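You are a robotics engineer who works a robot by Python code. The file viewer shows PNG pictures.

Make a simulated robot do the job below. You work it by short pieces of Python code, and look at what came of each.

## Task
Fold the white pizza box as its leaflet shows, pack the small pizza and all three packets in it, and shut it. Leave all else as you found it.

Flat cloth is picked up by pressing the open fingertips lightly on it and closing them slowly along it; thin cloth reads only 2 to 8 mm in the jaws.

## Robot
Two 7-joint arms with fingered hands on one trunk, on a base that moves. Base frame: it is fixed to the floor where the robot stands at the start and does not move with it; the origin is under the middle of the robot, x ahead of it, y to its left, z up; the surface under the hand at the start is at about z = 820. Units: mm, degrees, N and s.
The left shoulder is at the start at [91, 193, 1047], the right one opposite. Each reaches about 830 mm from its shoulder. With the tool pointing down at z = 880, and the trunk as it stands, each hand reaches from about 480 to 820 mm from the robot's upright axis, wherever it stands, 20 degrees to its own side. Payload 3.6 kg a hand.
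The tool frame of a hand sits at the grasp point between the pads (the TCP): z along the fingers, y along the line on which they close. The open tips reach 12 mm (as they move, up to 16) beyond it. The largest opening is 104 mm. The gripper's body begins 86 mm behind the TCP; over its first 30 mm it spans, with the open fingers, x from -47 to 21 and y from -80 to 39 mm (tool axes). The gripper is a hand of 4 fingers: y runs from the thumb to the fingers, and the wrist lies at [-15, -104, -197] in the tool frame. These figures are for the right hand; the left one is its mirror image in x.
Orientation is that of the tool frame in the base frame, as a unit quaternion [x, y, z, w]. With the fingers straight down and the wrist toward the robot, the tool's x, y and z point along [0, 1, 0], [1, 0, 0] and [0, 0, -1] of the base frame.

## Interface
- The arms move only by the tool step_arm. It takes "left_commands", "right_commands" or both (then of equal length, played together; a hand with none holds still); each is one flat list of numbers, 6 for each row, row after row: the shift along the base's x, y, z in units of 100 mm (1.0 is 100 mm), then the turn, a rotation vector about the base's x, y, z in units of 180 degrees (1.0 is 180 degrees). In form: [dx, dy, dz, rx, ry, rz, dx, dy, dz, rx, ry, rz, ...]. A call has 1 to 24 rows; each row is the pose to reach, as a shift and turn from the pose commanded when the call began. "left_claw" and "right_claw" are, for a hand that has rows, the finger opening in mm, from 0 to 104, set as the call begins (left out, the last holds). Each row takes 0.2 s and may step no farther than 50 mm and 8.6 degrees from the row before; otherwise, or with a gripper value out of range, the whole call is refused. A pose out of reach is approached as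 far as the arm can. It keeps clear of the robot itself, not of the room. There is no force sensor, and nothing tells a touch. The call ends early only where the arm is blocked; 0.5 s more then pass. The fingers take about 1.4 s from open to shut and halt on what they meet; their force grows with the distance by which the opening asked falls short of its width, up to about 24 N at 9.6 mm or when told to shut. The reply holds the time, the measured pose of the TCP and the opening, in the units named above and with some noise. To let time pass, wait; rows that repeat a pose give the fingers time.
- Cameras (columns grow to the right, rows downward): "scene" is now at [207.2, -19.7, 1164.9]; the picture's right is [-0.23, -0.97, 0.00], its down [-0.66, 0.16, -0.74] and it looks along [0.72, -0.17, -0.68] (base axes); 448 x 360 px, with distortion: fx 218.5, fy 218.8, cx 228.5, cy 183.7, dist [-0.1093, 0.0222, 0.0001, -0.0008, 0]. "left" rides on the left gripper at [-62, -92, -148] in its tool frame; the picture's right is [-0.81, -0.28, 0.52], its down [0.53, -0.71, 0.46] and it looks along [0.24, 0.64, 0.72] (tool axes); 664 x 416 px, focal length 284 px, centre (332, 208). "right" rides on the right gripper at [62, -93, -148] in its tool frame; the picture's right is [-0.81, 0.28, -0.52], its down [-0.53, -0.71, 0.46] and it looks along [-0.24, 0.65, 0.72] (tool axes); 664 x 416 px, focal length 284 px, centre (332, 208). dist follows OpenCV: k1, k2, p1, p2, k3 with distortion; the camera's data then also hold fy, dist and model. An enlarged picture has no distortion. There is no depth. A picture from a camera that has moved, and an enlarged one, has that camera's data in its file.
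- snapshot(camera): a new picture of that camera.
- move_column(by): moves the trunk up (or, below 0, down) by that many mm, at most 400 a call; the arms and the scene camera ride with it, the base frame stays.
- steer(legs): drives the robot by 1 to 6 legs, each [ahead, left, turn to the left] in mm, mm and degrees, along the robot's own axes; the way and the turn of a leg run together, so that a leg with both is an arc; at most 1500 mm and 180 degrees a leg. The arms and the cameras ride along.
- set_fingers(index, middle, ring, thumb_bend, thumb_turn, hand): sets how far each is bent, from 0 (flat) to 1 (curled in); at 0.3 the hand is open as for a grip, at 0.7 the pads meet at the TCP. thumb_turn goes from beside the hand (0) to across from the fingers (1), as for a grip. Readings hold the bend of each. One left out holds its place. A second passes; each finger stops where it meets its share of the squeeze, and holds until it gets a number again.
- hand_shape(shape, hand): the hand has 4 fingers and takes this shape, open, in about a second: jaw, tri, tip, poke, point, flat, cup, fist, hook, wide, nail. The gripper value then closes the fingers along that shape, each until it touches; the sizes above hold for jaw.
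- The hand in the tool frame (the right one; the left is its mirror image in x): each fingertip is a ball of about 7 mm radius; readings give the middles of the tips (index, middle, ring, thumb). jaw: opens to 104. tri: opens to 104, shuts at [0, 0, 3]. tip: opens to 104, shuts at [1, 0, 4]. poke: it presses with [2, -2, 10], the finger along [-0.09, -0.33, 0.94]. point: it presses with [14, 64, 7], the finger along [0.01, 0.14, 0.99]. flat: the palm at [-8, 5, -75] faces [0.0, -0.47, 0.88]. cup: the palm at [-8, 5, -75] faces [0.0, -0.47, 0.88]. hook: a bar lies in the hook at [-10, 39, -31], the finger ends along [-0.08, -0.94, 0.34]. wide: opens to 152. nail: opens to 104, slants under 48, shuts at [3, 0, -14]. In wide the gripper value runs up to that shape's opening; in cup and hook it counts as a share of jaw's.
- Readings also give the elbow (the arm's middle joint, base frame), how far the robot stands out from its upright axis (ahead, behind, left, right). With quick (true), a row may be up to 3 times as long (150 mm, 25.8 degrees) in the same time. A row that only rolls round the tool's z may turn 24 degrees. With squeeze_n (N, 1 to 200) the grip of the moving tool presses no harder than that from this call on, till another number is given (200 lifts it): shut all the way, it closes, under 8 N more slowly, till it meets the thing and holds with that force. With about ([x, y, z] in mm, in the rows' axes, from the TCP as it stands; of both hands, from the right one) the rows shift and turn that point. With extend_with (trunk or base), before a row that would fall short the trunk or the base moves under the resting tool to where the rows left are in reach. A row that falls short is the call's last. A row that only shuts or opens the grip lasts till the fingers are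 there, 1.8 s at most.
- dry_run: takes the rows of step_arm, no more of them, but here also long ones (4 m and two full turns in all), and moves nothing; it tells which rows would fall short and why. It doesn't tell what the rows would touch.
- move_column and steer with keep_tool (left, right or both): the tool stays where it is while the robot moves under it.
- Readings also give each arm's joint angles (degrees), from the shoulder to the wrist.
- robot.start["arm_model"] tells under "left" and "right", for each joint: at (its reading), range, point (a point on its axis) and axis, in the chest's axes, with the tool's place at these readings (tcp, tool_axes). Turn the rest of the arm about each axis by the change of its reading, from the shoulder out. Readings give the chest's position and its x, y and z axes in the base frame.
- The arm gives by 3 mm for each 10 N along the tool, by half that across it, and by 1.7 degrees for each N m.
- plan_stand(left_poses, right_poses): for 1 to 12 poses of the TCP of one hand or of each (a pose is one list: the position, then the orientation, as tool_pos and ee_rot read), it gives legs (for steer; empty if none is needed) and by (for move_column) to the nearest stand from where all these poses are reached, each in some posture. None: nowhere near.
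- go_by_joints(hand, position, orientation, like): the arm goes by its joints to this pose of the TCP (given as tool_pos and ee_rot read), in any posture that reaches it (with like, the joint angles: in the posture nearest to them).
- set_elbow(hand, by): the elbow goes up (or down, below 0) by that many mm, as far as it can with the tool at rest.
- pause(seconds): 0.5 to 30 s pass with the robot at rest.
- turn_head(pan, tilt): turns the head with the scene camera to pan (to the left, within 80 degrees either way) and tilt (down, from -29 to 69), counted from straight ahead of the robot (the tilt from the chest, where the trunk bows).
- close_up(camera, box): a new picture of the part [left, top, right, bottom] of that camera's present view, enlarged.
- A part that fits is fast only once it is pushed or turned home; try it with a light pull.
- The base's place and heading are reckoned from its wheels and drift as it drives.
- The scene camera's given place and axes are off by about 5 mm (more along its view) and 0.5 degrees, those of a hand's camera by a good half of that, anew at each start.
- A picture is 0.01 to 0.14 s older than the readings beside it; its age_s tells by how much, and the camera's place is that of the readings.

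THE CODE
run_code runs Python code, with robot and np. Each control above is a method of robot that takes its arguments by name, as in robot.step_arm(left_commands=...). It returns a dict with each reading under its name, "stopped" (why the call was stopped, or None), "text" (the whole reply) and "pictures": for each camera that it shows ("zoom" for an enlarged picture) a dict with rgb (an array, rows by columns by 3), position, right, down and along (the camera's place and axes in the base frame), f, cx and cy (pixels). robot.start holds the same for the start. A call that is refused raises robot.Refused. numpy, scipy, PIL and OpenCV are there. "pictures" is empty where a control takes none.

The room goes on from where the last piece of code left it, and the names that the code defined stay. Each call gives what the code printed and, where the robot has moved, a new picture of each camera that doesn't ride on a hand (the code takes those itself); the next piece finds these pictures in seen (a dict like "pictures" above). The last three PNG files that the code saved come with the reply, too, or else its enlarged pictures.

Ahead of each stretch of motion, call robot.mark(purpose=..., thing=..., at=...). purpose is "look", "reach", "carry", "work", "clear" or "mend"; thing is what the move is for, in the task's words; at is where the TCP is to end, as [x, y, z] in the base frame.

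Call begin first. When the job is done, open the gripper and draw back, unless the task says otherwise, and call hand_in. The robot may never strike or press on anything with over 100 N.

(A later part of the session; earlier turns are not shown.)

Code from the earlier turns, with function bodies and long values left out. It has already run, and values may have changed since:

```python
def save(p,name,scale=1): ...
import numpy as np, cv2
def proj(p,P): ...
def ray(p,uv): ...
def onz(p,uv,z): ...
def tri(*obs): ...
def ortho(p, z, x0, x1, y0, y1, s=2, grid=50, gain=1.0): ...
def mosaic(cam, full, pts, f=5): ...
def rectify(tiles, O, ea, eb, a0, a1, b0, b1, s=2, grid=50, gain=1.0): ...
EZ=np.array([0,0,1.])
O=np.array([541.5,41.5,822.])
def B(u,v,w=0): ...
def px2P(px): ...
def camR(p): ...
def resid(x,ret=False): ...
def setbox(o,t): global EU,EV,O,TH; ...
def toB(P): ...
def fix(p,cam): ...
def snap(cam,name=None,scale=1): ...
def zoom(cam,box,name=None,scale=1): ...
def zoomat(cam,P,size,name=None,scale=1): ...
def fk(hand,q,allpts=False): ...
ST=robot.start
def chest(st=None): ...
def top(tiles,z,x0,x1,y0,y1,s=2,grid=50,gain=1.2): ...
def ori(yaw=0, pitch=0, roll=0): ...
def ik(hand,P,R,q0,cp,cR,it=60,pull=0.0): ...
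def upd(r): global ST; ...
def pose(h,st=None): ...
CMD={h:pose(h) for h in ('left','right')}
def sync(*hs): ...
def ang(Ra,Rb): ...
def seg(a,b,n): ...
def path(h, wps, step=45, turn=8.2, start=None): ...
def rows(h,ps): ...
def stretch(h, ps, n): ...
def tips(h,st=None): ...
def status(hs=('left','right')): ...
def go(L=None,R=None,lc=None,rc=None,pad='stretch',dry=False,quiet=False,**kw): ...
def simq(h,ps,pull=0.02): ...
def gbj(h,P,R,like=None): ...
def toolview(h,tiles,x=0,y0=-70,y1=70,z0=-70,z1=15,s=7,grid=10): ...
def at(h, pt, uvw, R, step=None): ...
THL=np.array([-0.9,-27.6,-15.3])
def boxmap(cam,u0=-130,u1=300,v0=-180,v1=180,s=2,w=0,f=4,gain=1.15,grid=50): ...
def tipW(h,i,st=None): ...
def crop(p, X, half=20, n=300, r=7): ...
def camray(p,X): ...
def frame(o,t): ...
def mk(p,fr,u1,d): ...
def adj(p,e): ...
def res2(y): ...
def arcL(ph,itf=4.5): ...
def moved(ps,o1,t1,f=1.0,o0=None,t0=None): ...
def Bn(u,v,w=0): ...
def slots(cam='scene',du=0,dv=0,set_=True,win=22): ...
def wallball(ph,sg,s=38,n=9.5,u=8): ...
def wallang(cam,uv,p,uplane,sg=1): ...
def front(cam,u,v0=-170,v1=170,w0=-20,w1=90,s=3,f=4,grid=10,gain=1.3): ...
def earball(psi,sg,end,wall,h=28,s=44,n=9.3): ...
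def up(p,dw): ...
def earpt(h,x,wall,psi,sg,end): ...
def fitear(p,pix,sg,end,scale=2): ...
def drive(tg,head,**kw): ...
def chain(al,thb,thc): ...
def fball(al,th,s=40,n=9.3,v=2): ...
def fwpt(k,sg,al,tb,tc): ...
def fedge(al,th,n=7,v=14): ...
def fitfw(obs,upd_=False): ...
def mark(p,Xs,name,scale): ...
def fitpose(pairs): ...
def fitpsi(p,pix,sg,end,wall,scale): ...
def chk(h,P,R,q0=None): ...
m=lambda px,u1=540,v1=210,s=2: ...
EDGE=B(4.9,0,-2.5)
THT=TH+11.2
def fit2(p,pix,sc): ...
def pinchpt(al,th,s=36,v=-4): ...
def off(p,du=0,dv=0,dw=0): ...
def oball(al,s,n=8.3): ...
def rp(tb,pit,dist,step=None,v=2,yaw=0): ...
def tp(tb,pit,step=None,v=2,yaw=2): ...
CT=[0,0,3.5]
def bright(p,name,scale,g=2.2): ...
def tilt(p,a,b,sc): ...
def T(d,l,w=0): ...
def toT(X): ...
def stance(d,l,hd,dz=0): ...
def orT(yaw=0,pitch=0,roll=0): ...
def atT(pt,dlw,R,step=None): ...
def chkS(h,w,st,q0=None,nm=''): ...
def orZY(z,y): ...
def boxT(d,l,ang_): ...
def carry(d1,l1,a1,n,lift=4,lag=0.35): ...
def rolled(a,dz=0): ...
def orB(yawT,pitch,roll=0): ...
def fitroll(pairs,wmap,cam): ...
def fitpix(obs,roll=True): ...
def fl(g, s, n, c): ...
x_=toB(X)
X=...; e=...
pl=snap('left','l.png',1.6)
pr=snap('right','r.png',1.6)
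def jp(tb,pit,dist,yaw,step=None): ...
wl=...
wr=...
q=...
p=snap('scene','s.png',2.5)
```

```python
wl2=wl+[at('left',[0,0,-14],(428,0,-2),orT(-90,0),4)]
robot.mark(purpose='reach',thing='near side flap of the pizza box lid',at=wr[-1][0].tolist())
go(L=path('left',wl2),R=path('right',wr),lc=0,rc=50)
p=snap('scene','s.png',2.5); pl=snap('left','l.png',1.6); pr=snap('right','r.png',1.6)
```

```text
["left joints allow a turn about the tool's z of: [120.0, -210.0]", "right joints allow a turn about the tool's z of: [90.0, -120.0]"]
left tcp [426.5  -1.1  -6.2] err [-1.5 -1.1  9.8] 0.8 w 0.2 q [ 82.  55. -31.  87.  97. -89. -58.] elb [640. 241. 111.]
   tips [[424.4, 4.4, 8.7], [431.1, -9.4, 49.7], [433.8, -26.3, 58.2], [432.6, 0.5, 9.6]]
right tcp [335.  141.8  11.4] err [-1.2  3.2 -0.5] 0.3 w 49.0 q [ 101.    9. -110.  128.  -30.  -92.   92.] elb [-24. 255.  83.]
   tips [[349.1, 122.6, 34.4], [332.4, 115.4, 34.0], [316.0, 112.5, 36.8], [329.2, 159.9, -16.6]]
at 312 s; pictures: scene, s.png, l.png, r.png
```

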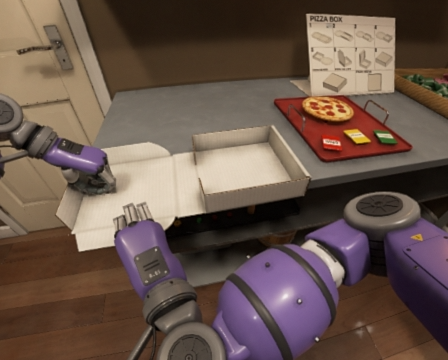

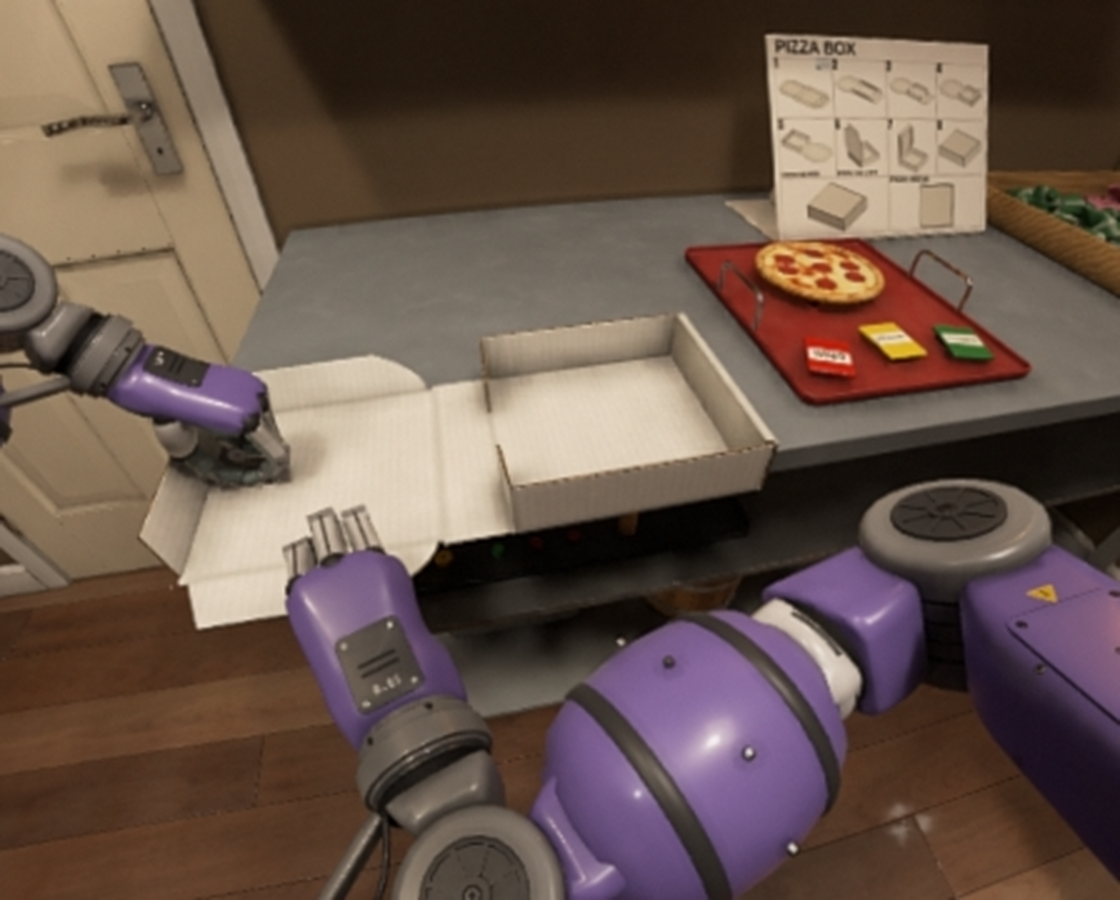

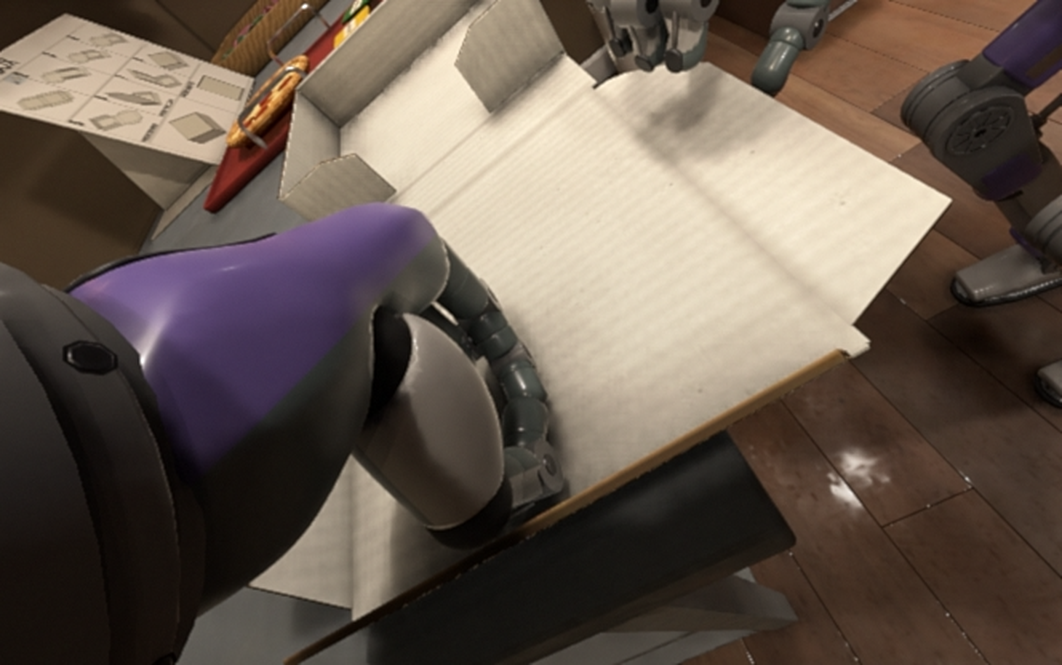

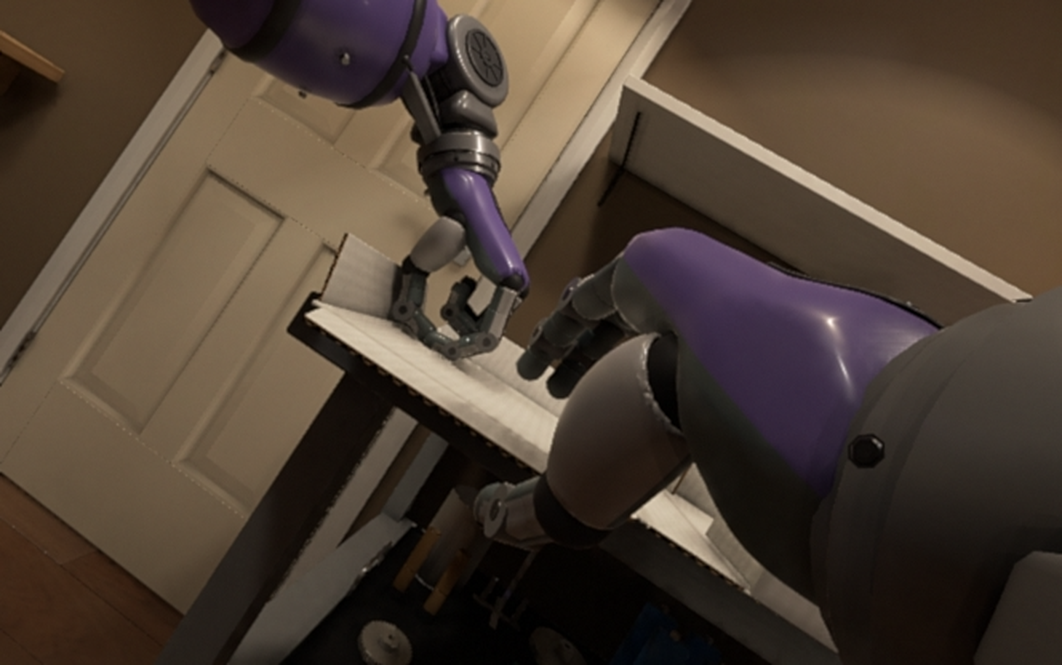

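```python
E=[toB(onz(pl,np.array(uv)/1.6,O[2])).round(1) for uv in ((950,200),(705,62),(852,323),(597,88))]; print(E)
ev=np.interp(332,[E[1][0],E[0][0]],[E[1][1],E[0][1]]); print(ev); c_=ev-43.5
assert abs(ev-140.5)<5
wr=[jp((333,c_+33-2.5,-12),52,64.5,20,9)]
for g,s,pit in ((12,33.5,50),(28,33.5,46),(45,33,40),(62,32.5,33),(80,32,26),(96,31.5,19),(112,31,12)):
    o_,w_=fl(g,s,5.3,c_); wr.append(jp((333,o_-2.5,w_),pit,64.5,20,6))
robot.mark(purpose='work',thing='near side flap of the pizza box lid',at=wr[-1][0].tolist())
go(R=path('right',wr)); status(['left'])
p=snap('scene','s.png',2.5); pl=snap('left','l.png',1.6); pr=snap('right','r.png',1.6)
```

```text
[array([439. , 142.7,   0. ]), array([309.2, 141.2,   0. ]), array([456.6, 100.9,   0. ]), array([264.9, 100. ,   0. ])]
141.46348228043144
["right joints allow a turn about the tool's z of: [80.0, -140.0]"]
right tcp [343.2  63.9  41.1] err [-0.2  4.2  1.8] 0.3 w 47.3 q [116.   4. -84. 107.  36. -81.  71.] elb [ -4. 219. 174.]
   tips [[360.5, 36.1, 45.2], [343.7, 29.2, 44.2], [328.2, 24.0, 48.0], [333.9, 91.4, 32.0]]
left tcp [427.4  -1.9  -6.9] err [-0.6 -1.9  9.1] 1.0 w 0.2 q [ 82.  55. -31.  87.  97. -89. -58.] elb [638. 241. 109.]
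   tips [[424.3, 3.2, 7.5], [431.2, -10.8, 52.1], [432.5, -26.2, 59.5], [433.5, -0.2, 8.8]]
at 316 s; pictures: scene, s.png, l.png, r.png
```

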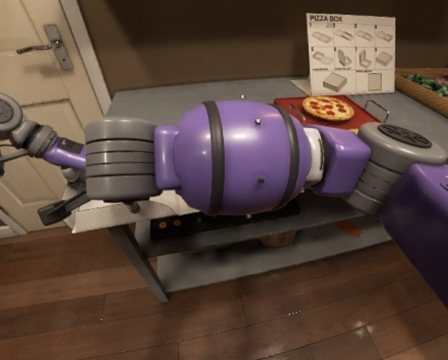

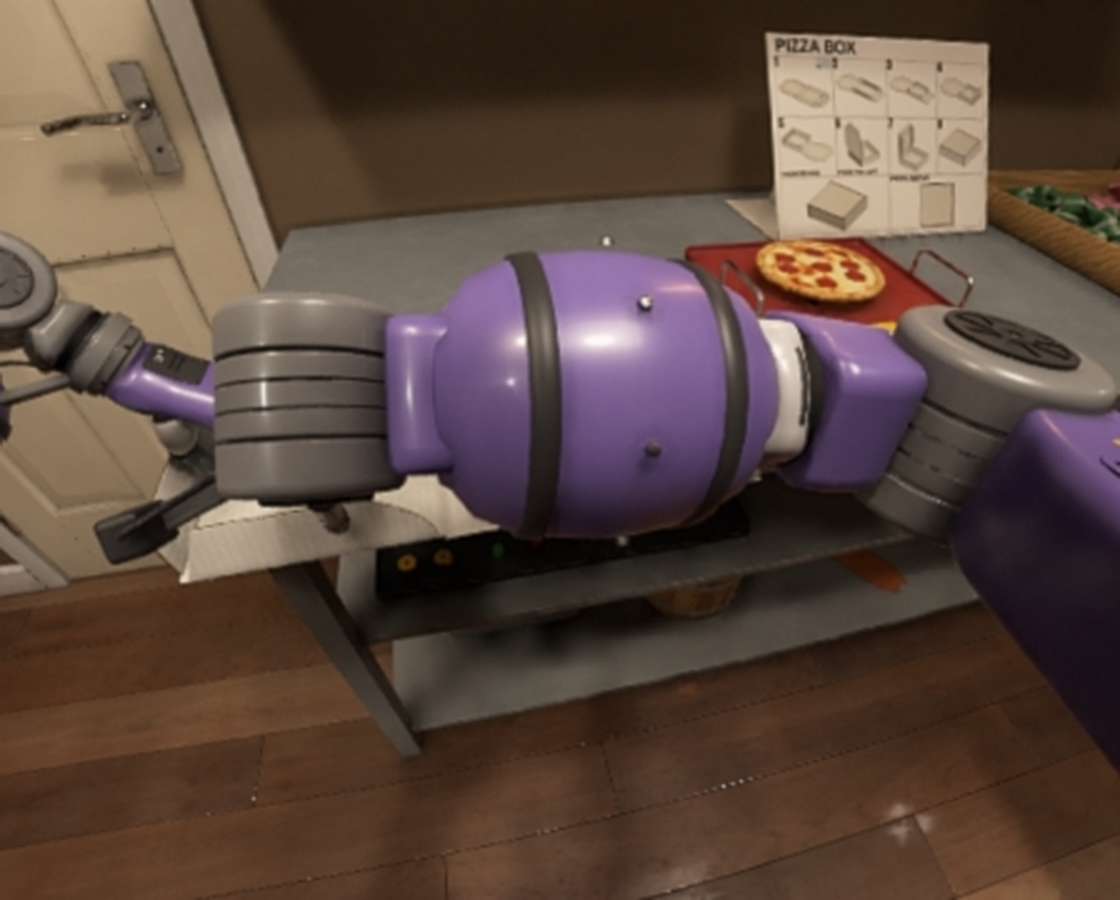

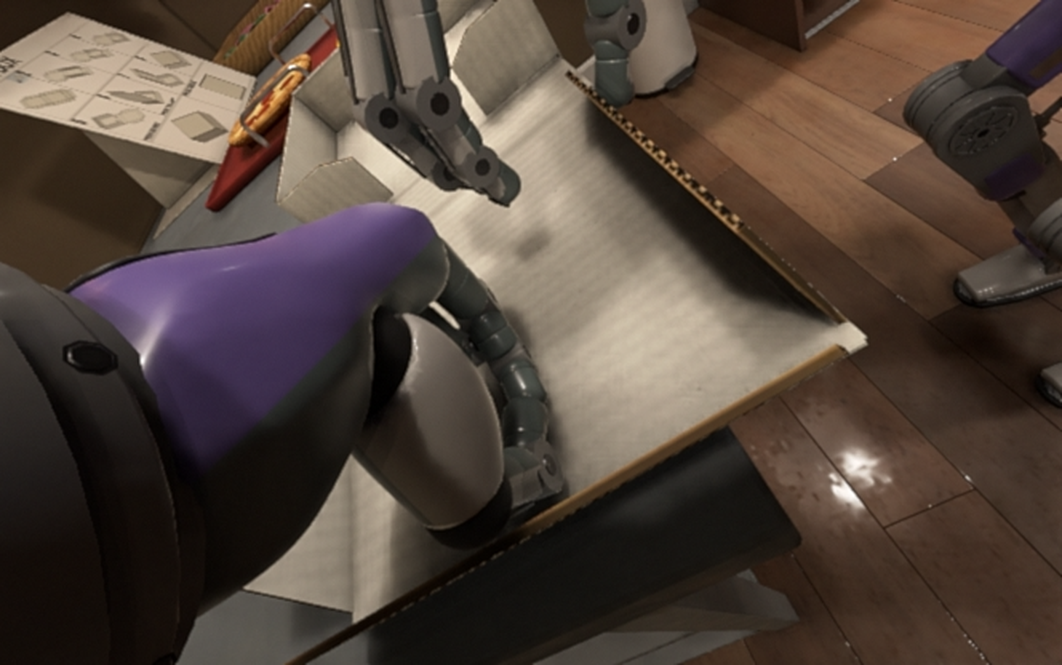

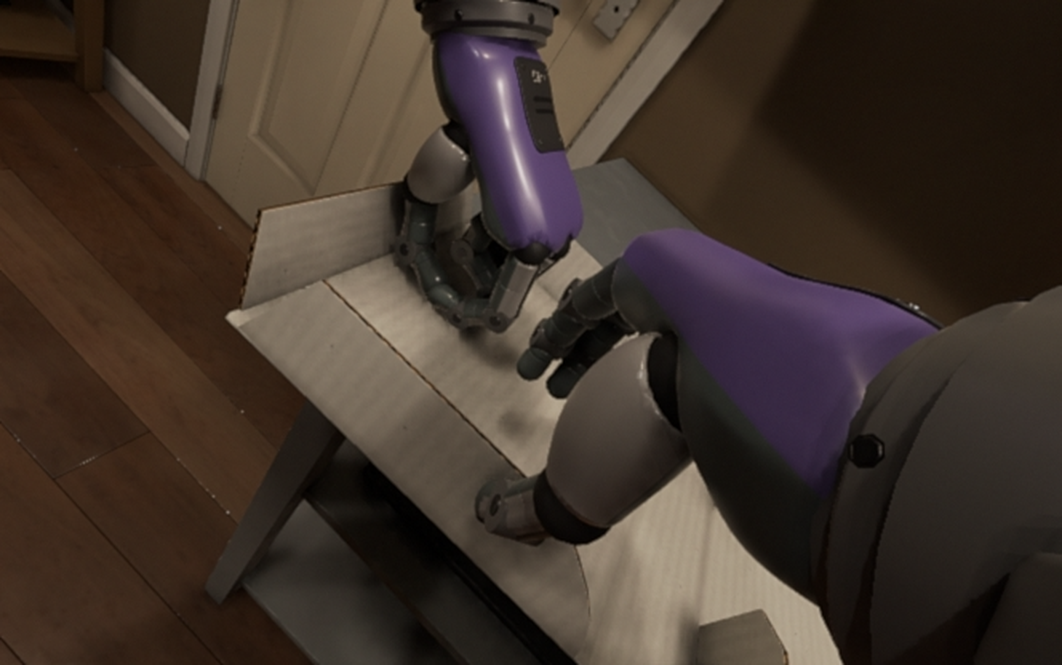

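```python
upd(robot.pause(seconds=1.5))
wr=[]
for g,s,n in ((90,32,8),(68,34,9),(50,38,11)):
    o_,w_=fl(g,s,n,c_); wr.append(jp((333,o_-2.5,w_),12,64.5,20,10))
wr.append(jp((330,132,62),12,64.5,22,20))
robot.mark(purpose='clear',thing='near side flap of the pizza box lid',at=wr[-1][0].tolist())
go(R=path('right',wr),quiet=True)
wr=[at('right',CT,(230,70,100),orT(42,8),40),at('right',CT,(50,12,92),orT(82,0),40),at('right',CT,(0,3,68),ori(0,0),25)]
PL,RL=CMD['left']
wl=[(PL+45*EZ,RL,15),at('left',[0,0,0],(470,20,105),orT(-75,12),20)]
robot.mark(purpose='reach',thing='front wall of the pizza box',at=B(1,4,25).tolist())
go(L=path('left',wl),R=path('right',wr),rc=34)
p=snap('scene','s.png',2.5); pr=snap('right','r.png',1.6); im=boxmap('scene',-30,540,-170,170,2,0,3,1.1); im.save('m.png')
```

```text
["right joints allow a turn about the tool's z of: [80.0, -160.0]"]
["left joints allow a turn about the tool's z of: [130.0, -220.0]", "right joints allow a turn about the tool's z of: [230.0, -30.0]"]
left tcp [469.3  19.  105.6] err [-0.7 -1.   0.6] 0.2 w 0.2 q [ 77.  70. -17.  96. 112. -82. -44.] elb [691. 292. 155.]
   tips [[467.0, 23.6, 120.0], [486.2, 13.9, 162.7], [492.7, -0.3, 169.6], [477.6, 22.9, 119.9]]
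right tcp [ 0.2  3.7 72.6] err [0.2 0.7 1.1] 0.2 w 33.5 q [119.  28. -64.  54. 108. -96. -72.] elb [-130.  268.  203.]
   tips [[24.2, 9.3, 68.8], [24.3, -8.1, 68.7], [24.8, -23.0, 72.8], [-25.0, 3.4, 70.1]]
at 324 s; pictures: scene, s.png, r.png, m.png
```

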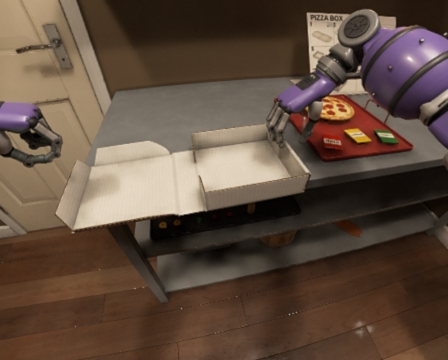

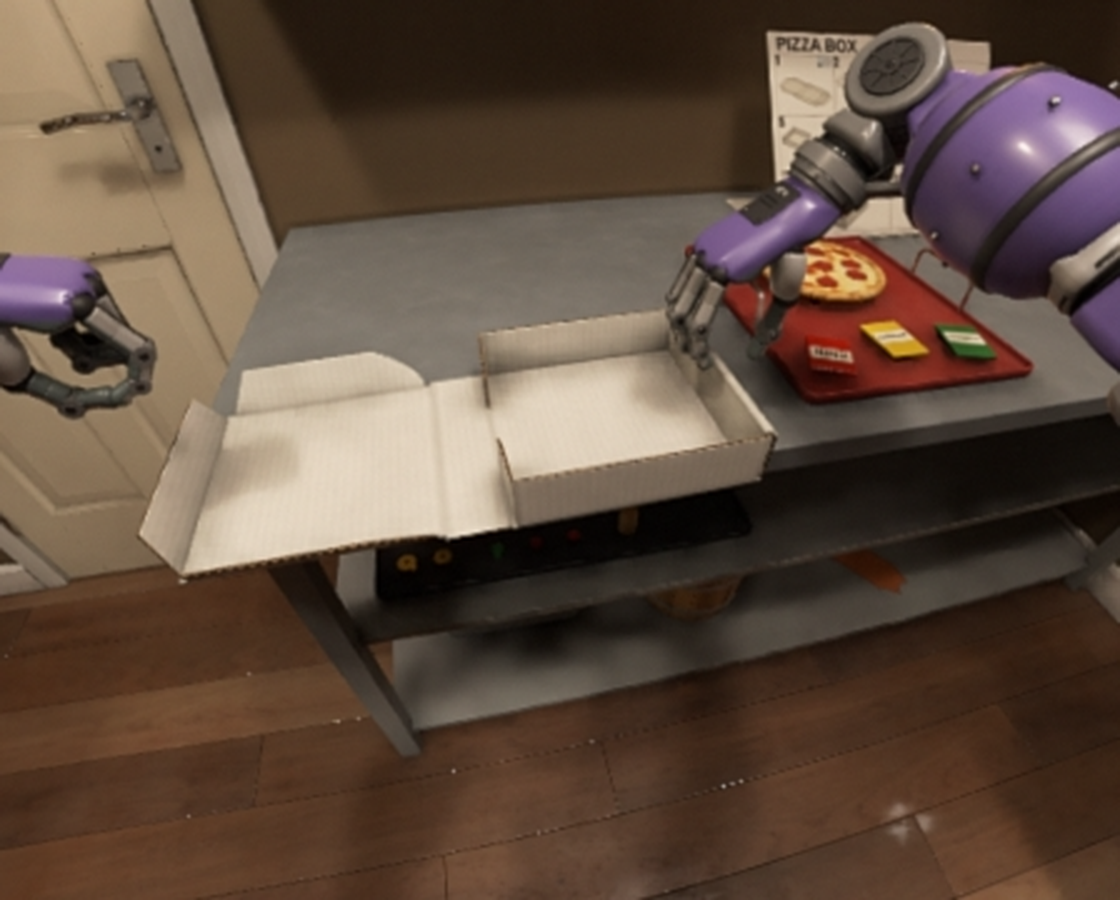

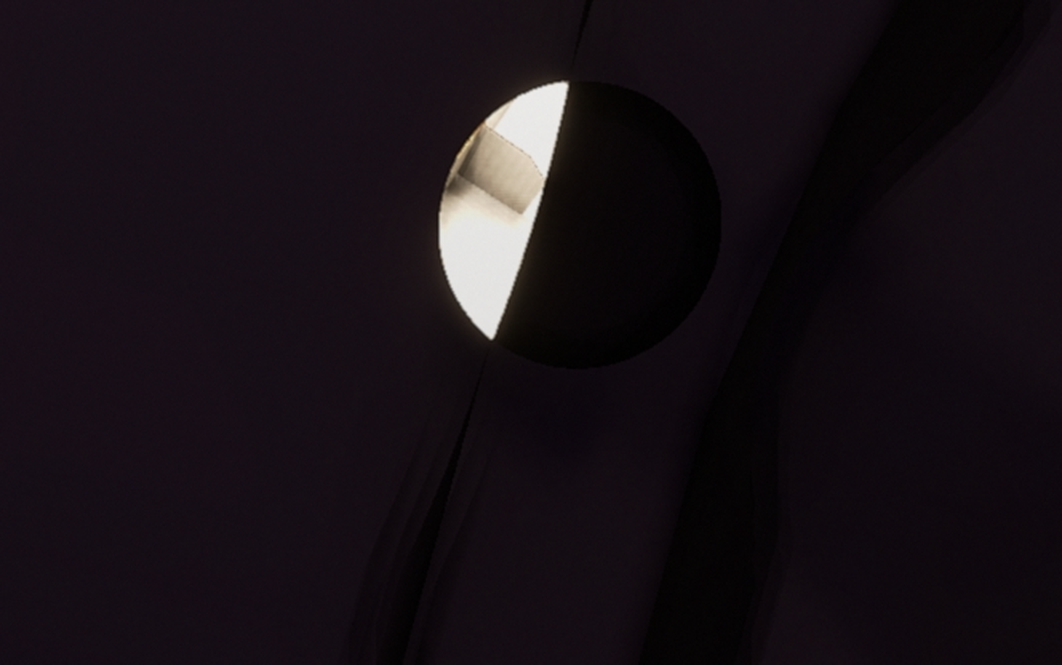

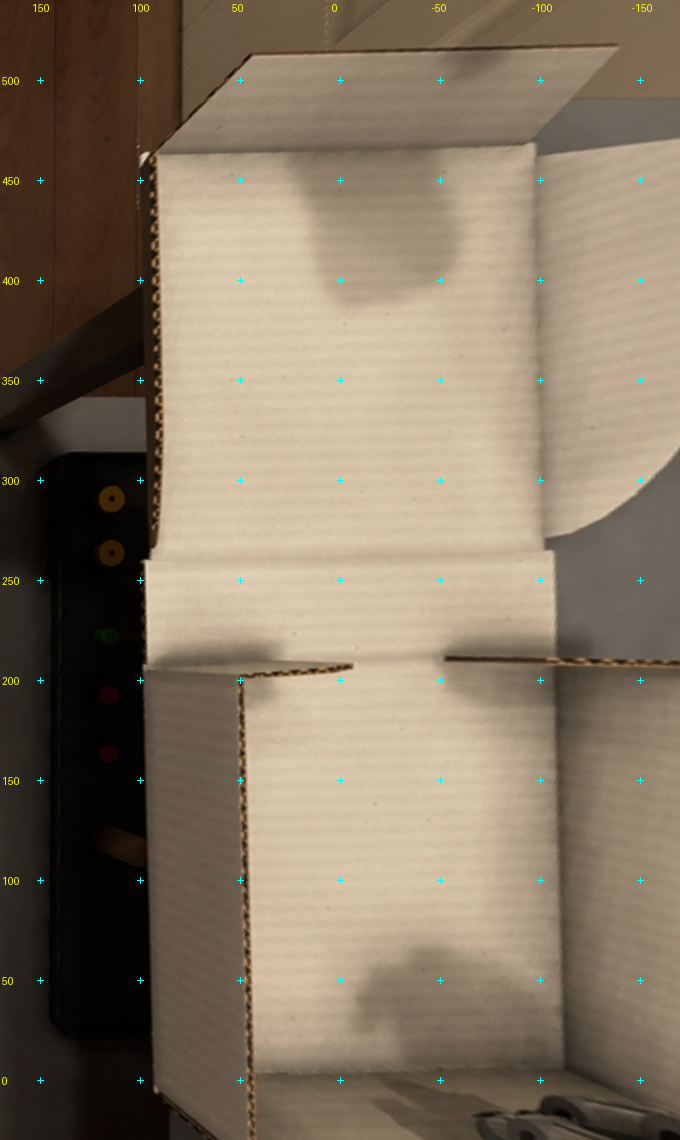

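```python
print(O,TH,EDGE,THT)
status()
```

```text
[489.44 -88.25 821.95] 72.68076767029727 [476.94  70.48 819.45] -17.715568066899007
left tcp [469.3  19.  105.6] err [-0.7 -1.   0.6] 0.2 w 0.2 q [ 77.  70. -17.  96. 112. -82. -44.] elb [691. 292. 155.]
   tips [[467.0, 23.6, 120.0], [486.2, 13.9, 162.7], [492.7, -0.3, 169.6], [477.6, 22.9, 119.9]]
right tcp [ 0.2  3.7 72.6] err [0.2 0.7 1.1] 0.2 w 33.5 q [119.  28. -64.  54. 108. -96. -72.] elb [-130.  268.  203.]
   tips [[24.2, 9.3, 68.8], [24.3, -8.1, 68.7], [24.8, -23.0, 72.8], [-25.0, 3.4, 70.1]]
at 324 s; pictures: none, as the robot has not moved
```

```python
p=snap('scene','scene.png',2)
```

```text
at 324 s; pictures: scene.png
```

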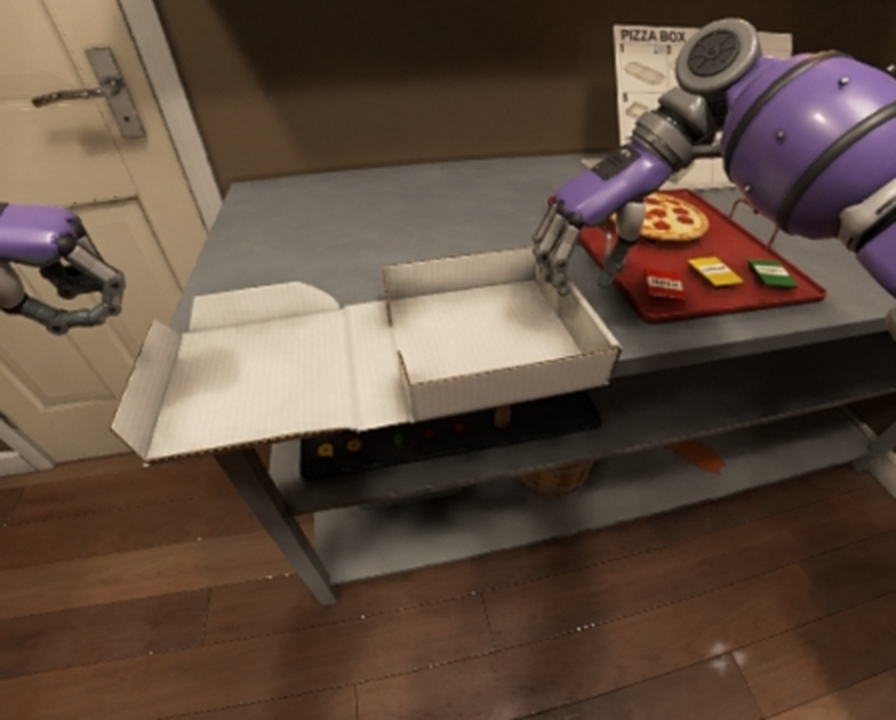

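```python
fitpose([((264,103),(260,97.5)),((264,-103),(264.5,-106.5)),((467.8,98),(462,99)),((467.8,-98),(468.5,-97.5)),((0,104),(-6,93))])
print(toT(O),TH-THT)
im=boxmap('scene',-60,540,-170,170,s=2); im.save('bm.png')
cp,cR=chest()
print(ST['robot x, y, heading'], toT(np.array(ST['robot x, y, heading'][:2]+[0])))
print({k:v for k,v in ST.items() if 'fing' in k or 'bend' in k or 'shape' in k})
for h in ('left','right'):
    print([ (j['range']) for j in robot.start['arm_model'][h]['joints']] if 'joints' in robot.start['arm_model'][h] else robot.start['arm_model'][h])
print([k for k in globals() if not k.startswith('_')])
```

```text
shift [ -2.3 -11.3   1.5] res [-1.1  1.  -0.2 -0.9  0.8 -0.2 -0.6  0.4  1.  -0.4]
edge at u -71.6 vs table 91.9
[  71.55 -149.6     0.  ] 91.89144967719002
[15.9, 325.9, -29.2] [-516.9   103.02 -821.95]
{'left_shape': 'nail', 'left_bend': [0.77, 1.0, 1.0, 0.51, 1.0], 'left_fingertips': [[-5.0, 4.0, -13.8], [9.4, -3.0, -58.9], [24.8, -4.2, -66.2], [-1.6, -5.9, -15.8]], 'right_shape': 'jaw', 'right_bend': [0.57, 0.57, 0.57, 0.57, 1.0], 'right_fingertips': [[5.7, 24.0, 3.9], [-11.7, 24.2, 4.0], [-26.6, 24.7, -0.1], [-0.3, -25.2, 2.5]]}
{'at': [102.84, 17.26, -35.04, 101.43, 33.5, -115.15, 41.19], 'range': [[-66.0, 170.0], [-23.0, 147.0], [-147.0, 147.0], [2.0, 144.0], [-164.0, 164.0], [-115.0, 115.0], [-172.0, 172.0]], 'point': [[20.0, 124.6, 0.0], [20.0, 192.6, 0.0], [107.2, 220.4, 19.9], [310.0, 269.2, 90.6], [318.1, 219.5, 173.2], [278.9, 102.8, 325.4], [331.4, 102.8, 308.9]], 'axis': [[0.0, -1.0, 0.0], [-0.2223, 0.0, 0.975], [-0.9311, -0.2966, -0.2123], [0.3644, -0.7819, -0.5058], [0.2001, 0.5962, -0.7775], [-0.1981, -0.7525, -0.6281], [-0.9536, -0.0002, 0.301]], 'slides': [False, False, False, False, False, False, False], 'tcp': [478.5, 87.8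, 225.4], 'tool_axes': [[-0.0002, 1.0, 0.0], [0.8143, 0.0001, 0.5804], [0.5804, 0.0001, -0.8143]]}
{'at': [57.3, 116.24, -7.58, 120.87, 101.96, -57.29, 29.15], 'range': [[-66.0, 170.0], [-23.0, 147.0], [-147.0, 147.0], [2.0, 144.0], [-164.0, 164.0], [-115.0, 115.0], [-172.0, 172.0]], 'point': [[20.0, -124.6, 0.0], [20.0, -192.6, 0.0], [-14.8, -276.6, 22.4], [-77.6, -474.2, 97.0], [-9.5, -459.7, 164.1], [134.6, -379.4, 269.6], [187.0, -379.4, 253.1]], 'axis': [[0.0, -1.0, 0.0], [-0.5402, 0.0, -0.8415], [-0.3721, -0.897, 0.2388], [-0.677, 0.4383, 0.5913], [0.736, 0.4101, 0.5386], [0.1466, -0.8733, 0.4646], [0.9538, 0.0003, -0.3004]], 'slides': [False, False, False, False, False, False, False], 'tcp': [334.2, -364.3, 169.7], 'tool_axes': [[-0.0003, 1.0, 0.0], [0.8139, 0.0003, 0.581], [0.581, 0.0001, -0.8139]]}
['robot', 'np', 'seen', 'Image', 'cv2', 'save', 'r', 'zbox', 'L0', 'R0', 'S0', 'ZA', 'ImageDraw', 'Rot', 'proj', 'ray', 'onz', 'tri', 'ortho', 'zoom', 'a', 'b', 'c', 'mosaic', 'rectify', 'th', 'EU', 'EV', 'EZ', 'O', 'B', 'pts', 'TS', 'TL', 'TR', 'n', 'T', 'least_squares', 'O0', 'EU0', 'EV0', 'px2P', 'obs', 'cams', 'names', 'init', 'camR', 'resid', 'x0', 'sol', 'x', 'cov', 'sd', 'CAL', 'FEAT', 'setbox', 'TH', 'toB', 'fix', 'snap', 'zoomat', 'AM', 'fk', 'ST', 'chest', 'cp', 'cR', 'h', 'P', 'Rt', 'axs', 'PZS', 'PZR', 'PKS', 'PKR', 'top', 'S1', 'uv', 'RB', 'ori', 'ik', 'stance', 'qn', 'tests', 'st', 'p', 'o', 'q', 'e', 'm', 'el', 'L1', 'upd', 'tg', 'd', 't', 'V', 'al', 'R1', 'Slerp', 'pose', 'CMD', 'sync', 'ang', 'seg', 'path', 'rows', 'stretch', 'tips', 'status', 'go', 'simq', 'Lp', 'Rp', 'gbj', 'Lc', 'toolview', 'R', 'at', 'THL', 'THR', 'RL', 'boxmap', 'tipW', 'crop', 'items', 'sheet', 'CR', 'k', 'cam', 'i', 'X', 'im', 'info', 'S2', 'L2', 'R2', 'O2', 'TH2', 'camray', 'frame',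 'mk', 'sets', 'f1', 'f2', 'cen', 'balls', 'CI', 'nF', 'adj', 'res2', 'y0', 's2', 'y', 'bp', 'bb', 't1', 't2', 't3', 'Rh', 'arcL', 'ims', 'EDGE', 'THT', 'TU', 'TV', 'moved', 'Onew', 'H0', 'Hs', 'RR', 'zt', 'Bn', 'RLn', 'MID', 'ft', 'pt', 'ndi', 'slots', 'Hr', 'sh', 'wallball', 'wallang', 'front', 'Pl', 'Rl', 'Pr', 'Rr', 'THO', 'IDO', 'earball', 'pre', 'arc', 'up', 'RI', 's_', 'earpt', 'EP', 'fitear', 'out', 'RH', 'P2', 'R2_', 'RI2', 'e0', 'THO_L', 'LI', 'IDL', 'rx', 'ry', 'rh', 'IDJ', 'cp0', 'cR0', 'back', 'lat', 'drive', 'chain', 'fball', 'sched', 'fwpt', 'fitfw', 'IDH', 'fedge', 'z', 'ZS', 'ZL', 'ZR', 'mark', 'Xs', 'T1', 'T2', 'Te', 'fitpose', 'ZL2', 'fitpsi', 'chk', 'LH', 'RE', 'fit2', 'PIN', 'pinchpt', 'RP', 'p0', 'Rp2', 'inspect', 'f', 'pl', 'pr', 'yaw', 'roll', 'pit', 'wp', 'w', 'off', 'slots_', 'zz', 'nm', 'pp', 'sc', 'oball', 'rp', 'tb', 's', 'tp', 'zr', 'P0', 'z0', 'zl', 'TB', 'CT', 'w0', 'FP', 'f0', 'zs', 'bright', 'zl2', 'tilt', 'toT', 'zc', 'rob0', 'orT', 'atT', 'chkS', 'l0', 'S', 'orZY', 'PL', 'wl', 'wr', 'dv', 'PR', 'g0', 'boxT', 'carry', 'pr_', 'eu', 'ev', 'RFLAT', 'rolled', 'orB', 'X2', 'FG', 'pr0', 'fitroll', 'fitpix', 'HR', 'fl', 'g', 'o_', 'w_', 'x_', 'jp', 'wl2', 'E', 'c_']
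at 324 s; pictures: bm.png
```

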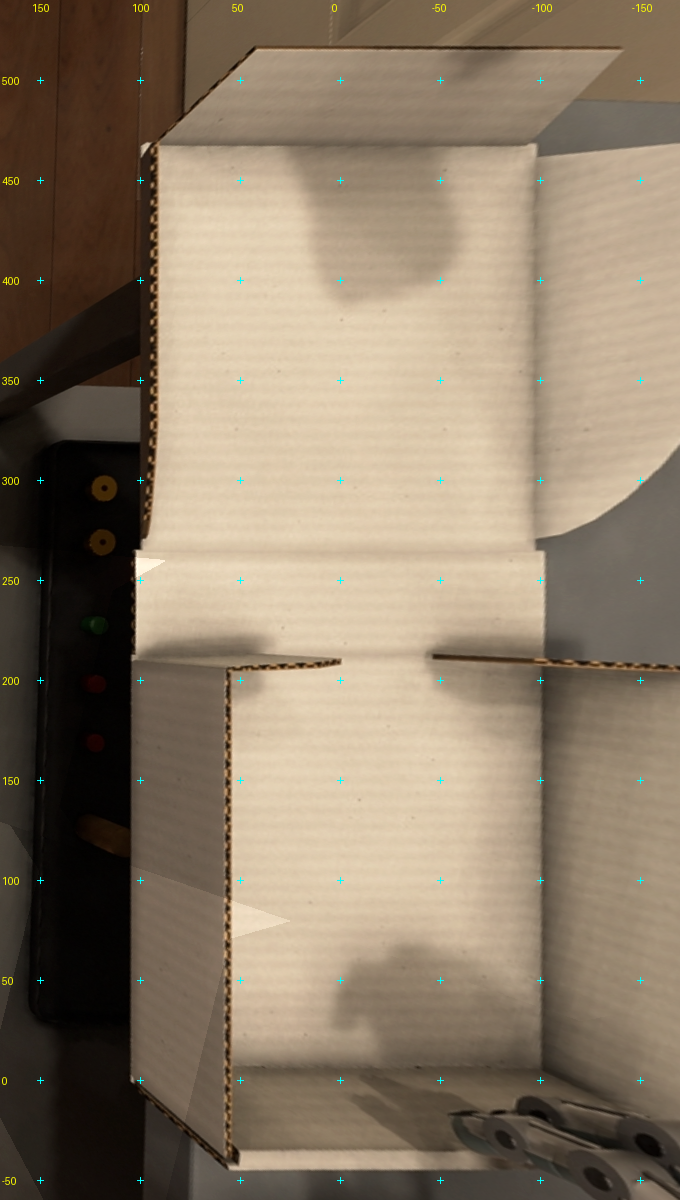

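```python
robot.mark(purpose='reach',thing='lid of the pizza box',at=[float(x) for x in B(390,150,10)])
r=upd(robot.hand_shape(shape='flat',hand='left'))
print(ST['left_fingertips'],ST['left_bend'])
status()
FT=np.array(ST['left_fingertips'][1])
def lidpt(be,ga,s,n=8.25):
    b=np.radians(be); g=np.radians(be+ga)
    return 212+52*np.cos(b)+s*np.cos(g)+n*np.sin(g), -1.25+52*np.sin(b)+s*np.sin(g)-n*np.cos(g)
for yaw in (-45,-60,-70):
    q=None
    for (u,v,w,pit,yw) in [(310,140,-15,28,yaw),(310,82,-12,28,yaw),lidpt(45,10,45)[:1]+(50,)+lidpt(45,10,45)[1:]+(25,yaw-10),(199,20,95,20,yaw-20)]:
        P,R=at('left',FT,(u,v,w),orT(yw,pit)); q=chk('left',P,R,q)
    print()
for yaw,pit in ((0,15),(-20,15),(-35,15)):
    chk('right',*at('right',[0,0,0],(135,0,2),ori(yaw,pit)))
```

```text
[[-9.7, 90.0, -18.1], [11.0, 102.1, -14.8], [31.9, 87.9, -14.9], [-44.4, 53.8, -46.7]] [0.07, 0.03, 0.09, 0.34, 0.27]
left tcp [472.2  18.1 105.4] err [-0.8 -0.9  0.4] 0.2 w 95.9 q [ 77.  70. -17.  96. 112. -82. -44.] elb [700. 285. 155.]
   tips [[387.8, 8.4, 141.8], [380.4, -14.6, 141.1], [398.7, -31.8, 138.3], [420.1, 51.7, 162.1]]
right tcp [ 3.  16.6 73.1] err [0.3 2.4 1.6] 0.2 w 33.5 q [119.  28. -64.  54. 108. -96. -73.] elb [-122.  285.  203.]
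   tips [[27.1, 21.6, 69.3], [26.8, 4.2, 69.2], [26.9, -10.7, 73.3], [-22.2, 17.0, 70.6]]
left [363. 205. -76.] [ -2.  96. -24. 144. 124.  38. -68.] err 46.4 margin 0 elb [738. 338. 227.]
left [363. 147. -73.] [ 10.  88. -20. 141. 145.  24. -83.] err 0.0 margin 3 elb [743. 356. 194.]
left [348. 106.  11.] [ 11. 113.  -6. 138. 132.  13. -45.] err 0.0 margin 6 elb [706. 304. 321.]
left [278.  66.  46.] [ -8. 125.  26. 125. 117.  -2. -18.] err 0.0 margin 19 elb [652. 243. 343.]

left [378. 189. -76.] [ -7.  45.  20. 137.  88. -39. -46.] err 0.0 margin 7 elb [695. 512.  51.]
left [378. 131. -73.] [  7.  50.  13. 129.  89. -41. -43.] err 0.0 margin 15 elb [697. 453.  40.]
left [360.  87.  11.] [ 36.  62.   2. 123.  99. -53. -36.] err 0.0 margin 21 elb [704. 352.  76.]
left [287.  44.  46.] [ 74.  51. -26. 110.  95. -67. -32.] err 0.0 margin 34 elb [636. 244.  79.]

left [386. 176. -76.] [  2.  46.  19. 129. 100. -52. -58.] err 0.0 margin 15 elb [690. 481.  34.]
left [386. 118. -73.] [ 17.  49.  11. 120. 100. -55. -56.] err 0.0 margin 24 elb [683. 425.  23.]
left [365.  73.  11.] [ 47.  56.  -3. 112. 106. -67. -48.] err 0.0 margin 32 elb [679. 323.  57.]
left [290.  28.  46.] [ 80.  46. -27.  98. 102. -77. -45.] err 0.0 margin 38 elb [611. 222.  80.]

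right [135.  -0.   2.] [106.  18. -58.  55. 110. -83. -73.] err 0.0 margin 32 elb [-71. 268. 136.]
right [135.  -0.   2.] [101.  28. -59.  77. 101. -64. -48.] err 0.0 margin 51 elb [-116.  304.  118.]
right [135.  -0.   2.] [101.  34. -64.  89.  89. -52. -25.] err 0.0 margin 55 elb [-140.  323.  123.]
at 325 s; pictures: scene
```

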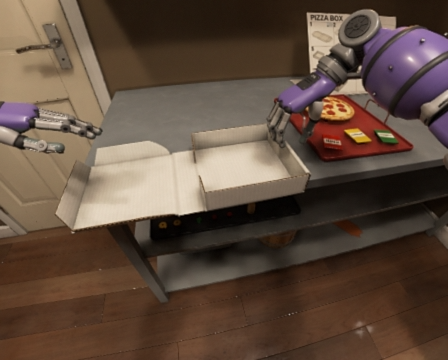

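```python
wl=[at('left',FT,(345,120,110),orT(-68,26)),at('left',FT,(322,160,45),orT(-63,38)),at('left',FT,(315,150,-22),orT(-62,42),35),at('left',FT,(310,85,-22),orT(-62,42),22)]
wr=[at('right',[0,0,0],(55,8,78),ori(-6,5)),at('right',[0,0,0],(125,0,45),ori(-18,14)),at('right',[0,0,0],(135,0,16),ori(-20,15),20),at('right',[0,0,0],(135,0,2),ori(-20,15),5)]
q=None
for w in wl: q=chk('left',w[0],w[1],q)
sw=[]
for be in np.arange(0,91,7.5):
    t=be/90; s=45-15*t; ga=24*t; u,w=lidpt(be,ga,s); k=np.clip((be-12)/60,0,1); k=k*k*(3-2*k)
    sw.append(at('left',FT,(u,85-65*k,w),orT(-62-26*k,42-20*np.clip((be-20)/70,0,1))))
for w in sw[::3]: q=chk('left',w[0],w[1],q)
go(L=path('left',wl),R=path('right',wr),dry=True)
```

```text
left [421. 160.  52.] [ 11.  51.  40. 135. 106. -68. -36.] err 0.0 margin 9 elb [704. 440.  50.]
left [382. 200. -30.] [ -1.  26.  32. 138. 100. -60. -57.] err 0.0 margin 6 elb [624. 549. -10.]
left [ 369.  189. -101.] [  1.  19.  23. 125. 101. -59. -76.] err 0.0 margin 19 elb [587. 556. -31.]
left [ 364.  124. -101.] [ 14.  24.  18. 117.  99. -58. -71.] err 0.0 margin 27 elb [591. 489. -49.]
left [363. 124. -89.] [ 14.  24.  19. 119.  98. -58. -68.] err 0.0 margin 25 elb [595. 488. -47.]
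left [357. 117. -47.] [ 18.  29.  18. 123.  97. -59. -59.] err 0.0 margin 21 elb [612. 463. -40.]
left [348.  73.  -8.] [ 39.  41.   7. 112. 102. -68. -53.] err 0.0 margin 32 elb [636. 353.  -6.]
left [325.  33.  18.] [ 64.  44. -11.  98. 105. -77. -54.] err 0.0 margin 38 elb [620. 266.  36.]
left [296.  31.  30.] [ 73.  45. -21. 100. 100. -76. -46.] err 0.0 margin 39 elb [612. 239.  58.]
13 rows; every row is in reach
left fingertips at the last pose, as now bent (base frame): [[479.0, 234.0, 795.0], [502.0, 227.0, 800.0], [521.0, 241.0, 791.0], [437.0, 274.0, 792.0]]
right fingertips at the last pose, as now bent (base frame): [[544.0, 60.0, 827.0], [558.0, 50.0, 827.0], [571.0, 40.0, 831.0], [521.0, 18.0, 815.0]]
at 325 s; pictures: scene
```

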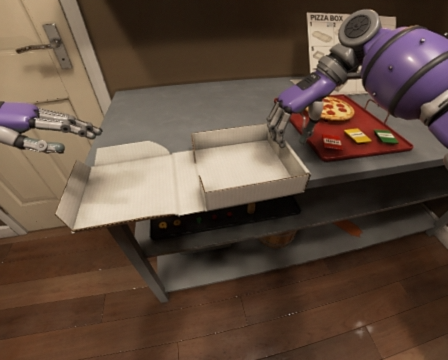

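```python
wl[-1]=at('left',FT,(310,88,-21),orT(-62,42),22)
robot.mark(purpose='reach',thing='lid of the pizza box',at=[float(x) for x in wl[-1][0]])
go(L=path('left',wl),R=path('right',wr),rc=0)
zoomat('scene',B(280,60,0),520,'z.png',2)
snap('left','l.png',1.3)
```

```text
["left joints allow a turn about the tool's z of: [230.0, -50.0]", "right joints allow a turn about the tool's z of: [220.0, -60.0]"]
left tcp [ 363.   128.3 -100.9] err [-1.4  1.4 -0.5] 0.3 w 0.2 q [ 16.  17.  22. 117.  94. -66. -70.] elb [559. 492. -67.]
   tips [[308.5, 115.7, -18.0], [307.8, 89.9, -15.6], [326.2, 74.6, -17.9], [335.3, 160.7, -27.4]]
right tcp [133.    0.6  10.6] err [-2.   0.6  8.6] 0.5 w 0.0 q [104.  30. -62.  77. 104. -63. -48.] elb [-121.  302.  128.]
   tips [[141.7, 5.4, 8.6], [131.4, -10.9, 8.4], [127.1, -27.9, 11.4], [133.4, 0.1, 9.8]]
at 328 s; pictures: scene, z.png, l.png
```

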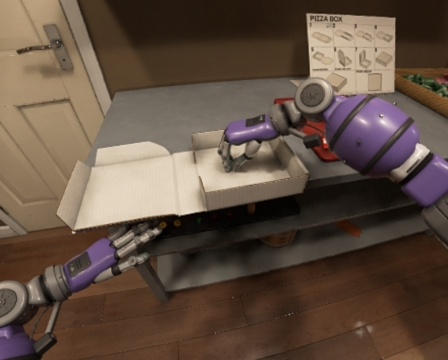

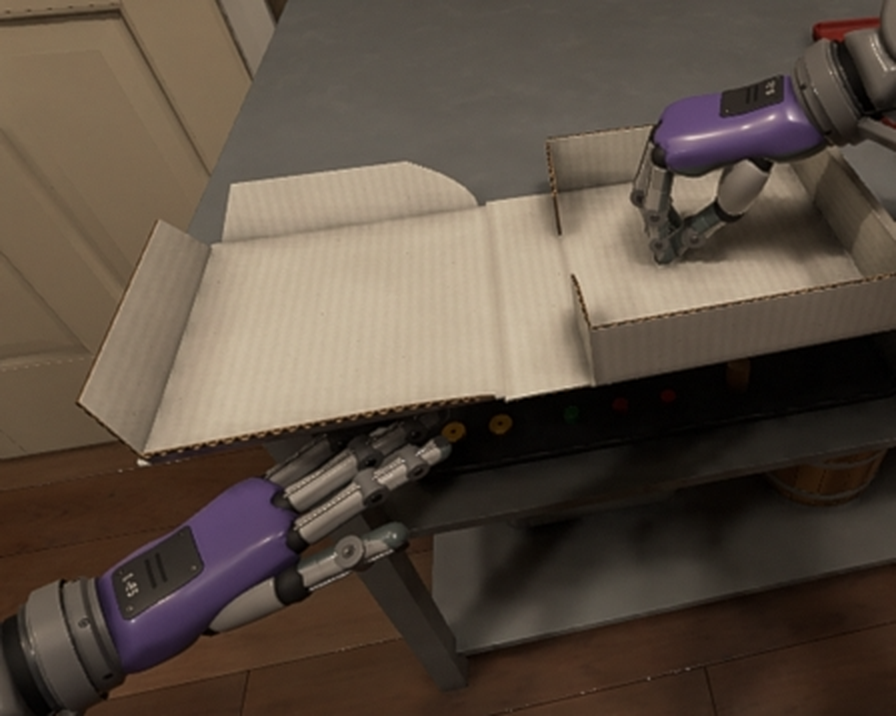

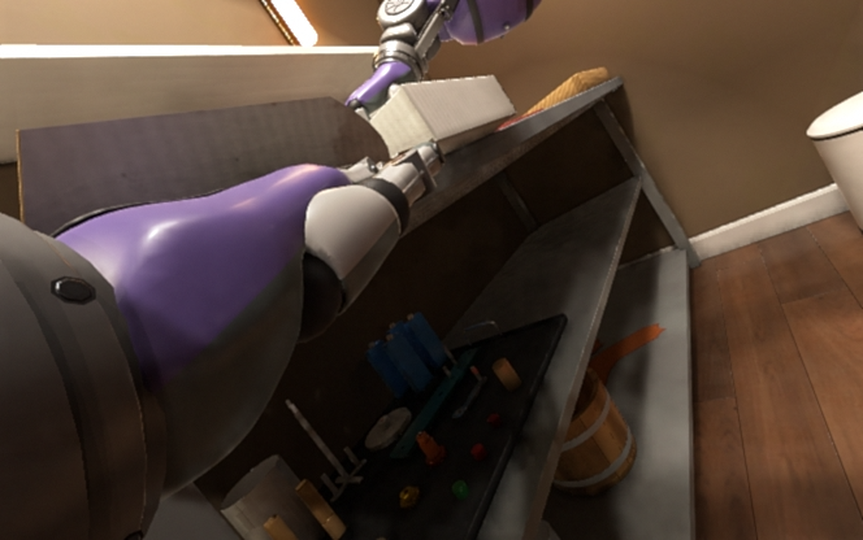

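```python
FT=np.array(ST['left_fingertips'][1]); print(FT)
def swp(be,vend=20):
    t=be/90; s=45-15*t; ga=24*t; u,w=lidpt(be,ga,s); k=np.clip((be-8)/62,0,1); k=k*k*(3-2*k)
    return at('left',FT,(u,88-(88-vend)*k,w),orT(-62-26*k,42-20*np.clip((be-20)/70,0,1)))
robot.mark(purpose='work',thing='lid and back wall of the pizza box',at=[float(x) for x in swp(90)[0]])
go(L=[swp(b) for b in np.arange(0,51,5)])
zoomat('scene',B(250,0,60),600,'z.png',2)
```

```text
[ 10.7 106.4 -18.7]
["left joints allow a turn about the tool's z of: [140.0, -120.0]"]
left tcp [345.8  56.   -5.9] err [-0.2 -0.2  0.7] 0.6 w 0.2 q [ 48.  35.   7. 104.  99. -81. -56.] elb [602. 322. -18.]
   tips [[278.8, 61.5, 68.0], [270.0, 37.7, 71.1], [281.6, 16.9, 68.0], [320.1, 95.0, 65.1]]
at 331 s; pictures: scene, z.png
```

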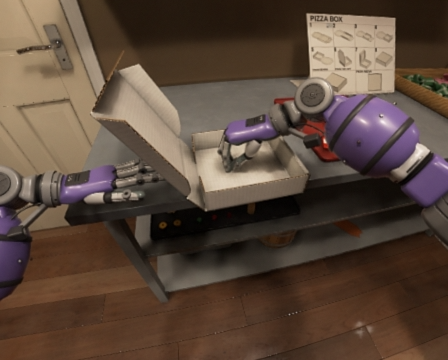

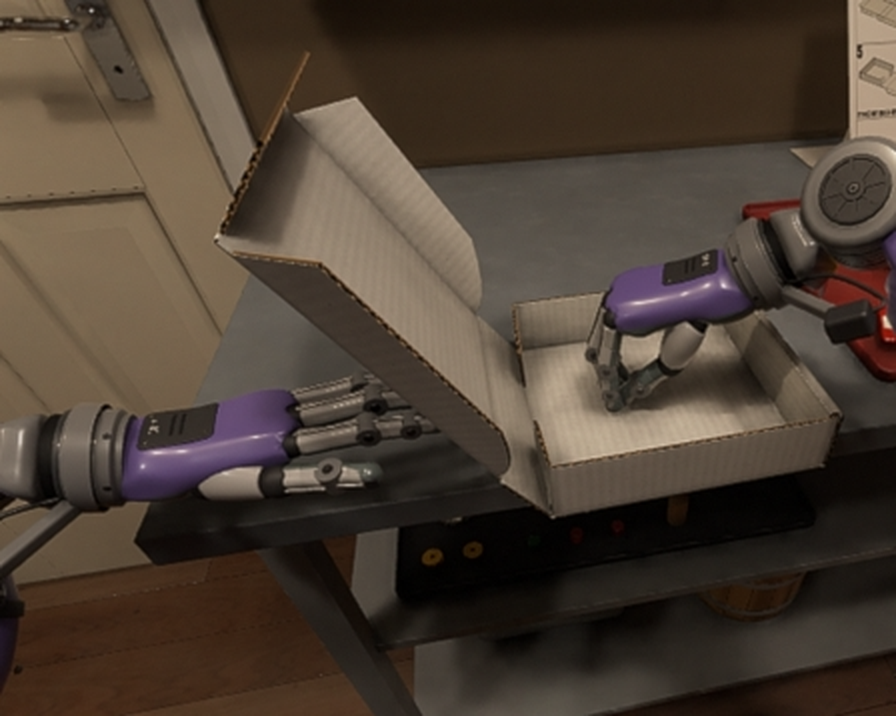

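```python
go(L=[swp(b) for b in (55,60,65,70,75,80,84,87,90)])
status(['right'])
p=zoomat('scene',B(190,30,100),520,'z.png',2)
Xs=[(B(212,103,0),2),(B(212,103,52),2),(B(212,-103,52),2)]
for lam in (60,66,72): Xs+=[(B(212-203*np.cos(np.radians(lam)),v,51+203*np.sin(np.radians(lam))),2) for v in (97,-97)]
mark(p,Xs,'z.png',2)
```

```text
["left joints allow a turn about the tool's z of: [140.0, -110.0]"]
left tcp [299.   31.1  25. ] err [-0.   0.2  0.7] 0.7 w 0.2 q [ 68.  34.  -9.  99.  92. -87. -46.] elb [575. 246.  20.]
   tips [[220.0, 43.2, 85.0], [211.0, 19.6, 87.1], [218.2, -1.5, 84.5], [264.2, 72.2, 90.7]]
right tcp [132.9   0.3  10.6] err [-2.1  0.3  8.6] 0.5 w 0.0 q [104.  30. -62.  77. 104. -63. -48.] elb [-121.  302.  128.]
   tips [[141.7, 5.2, 8.6], [131.4, -11.1, 8.4], [127.1, -28.1, 11.4], [133.2, -1.0, 11.2]]
at 333 s; pictures: scene, z.png
```

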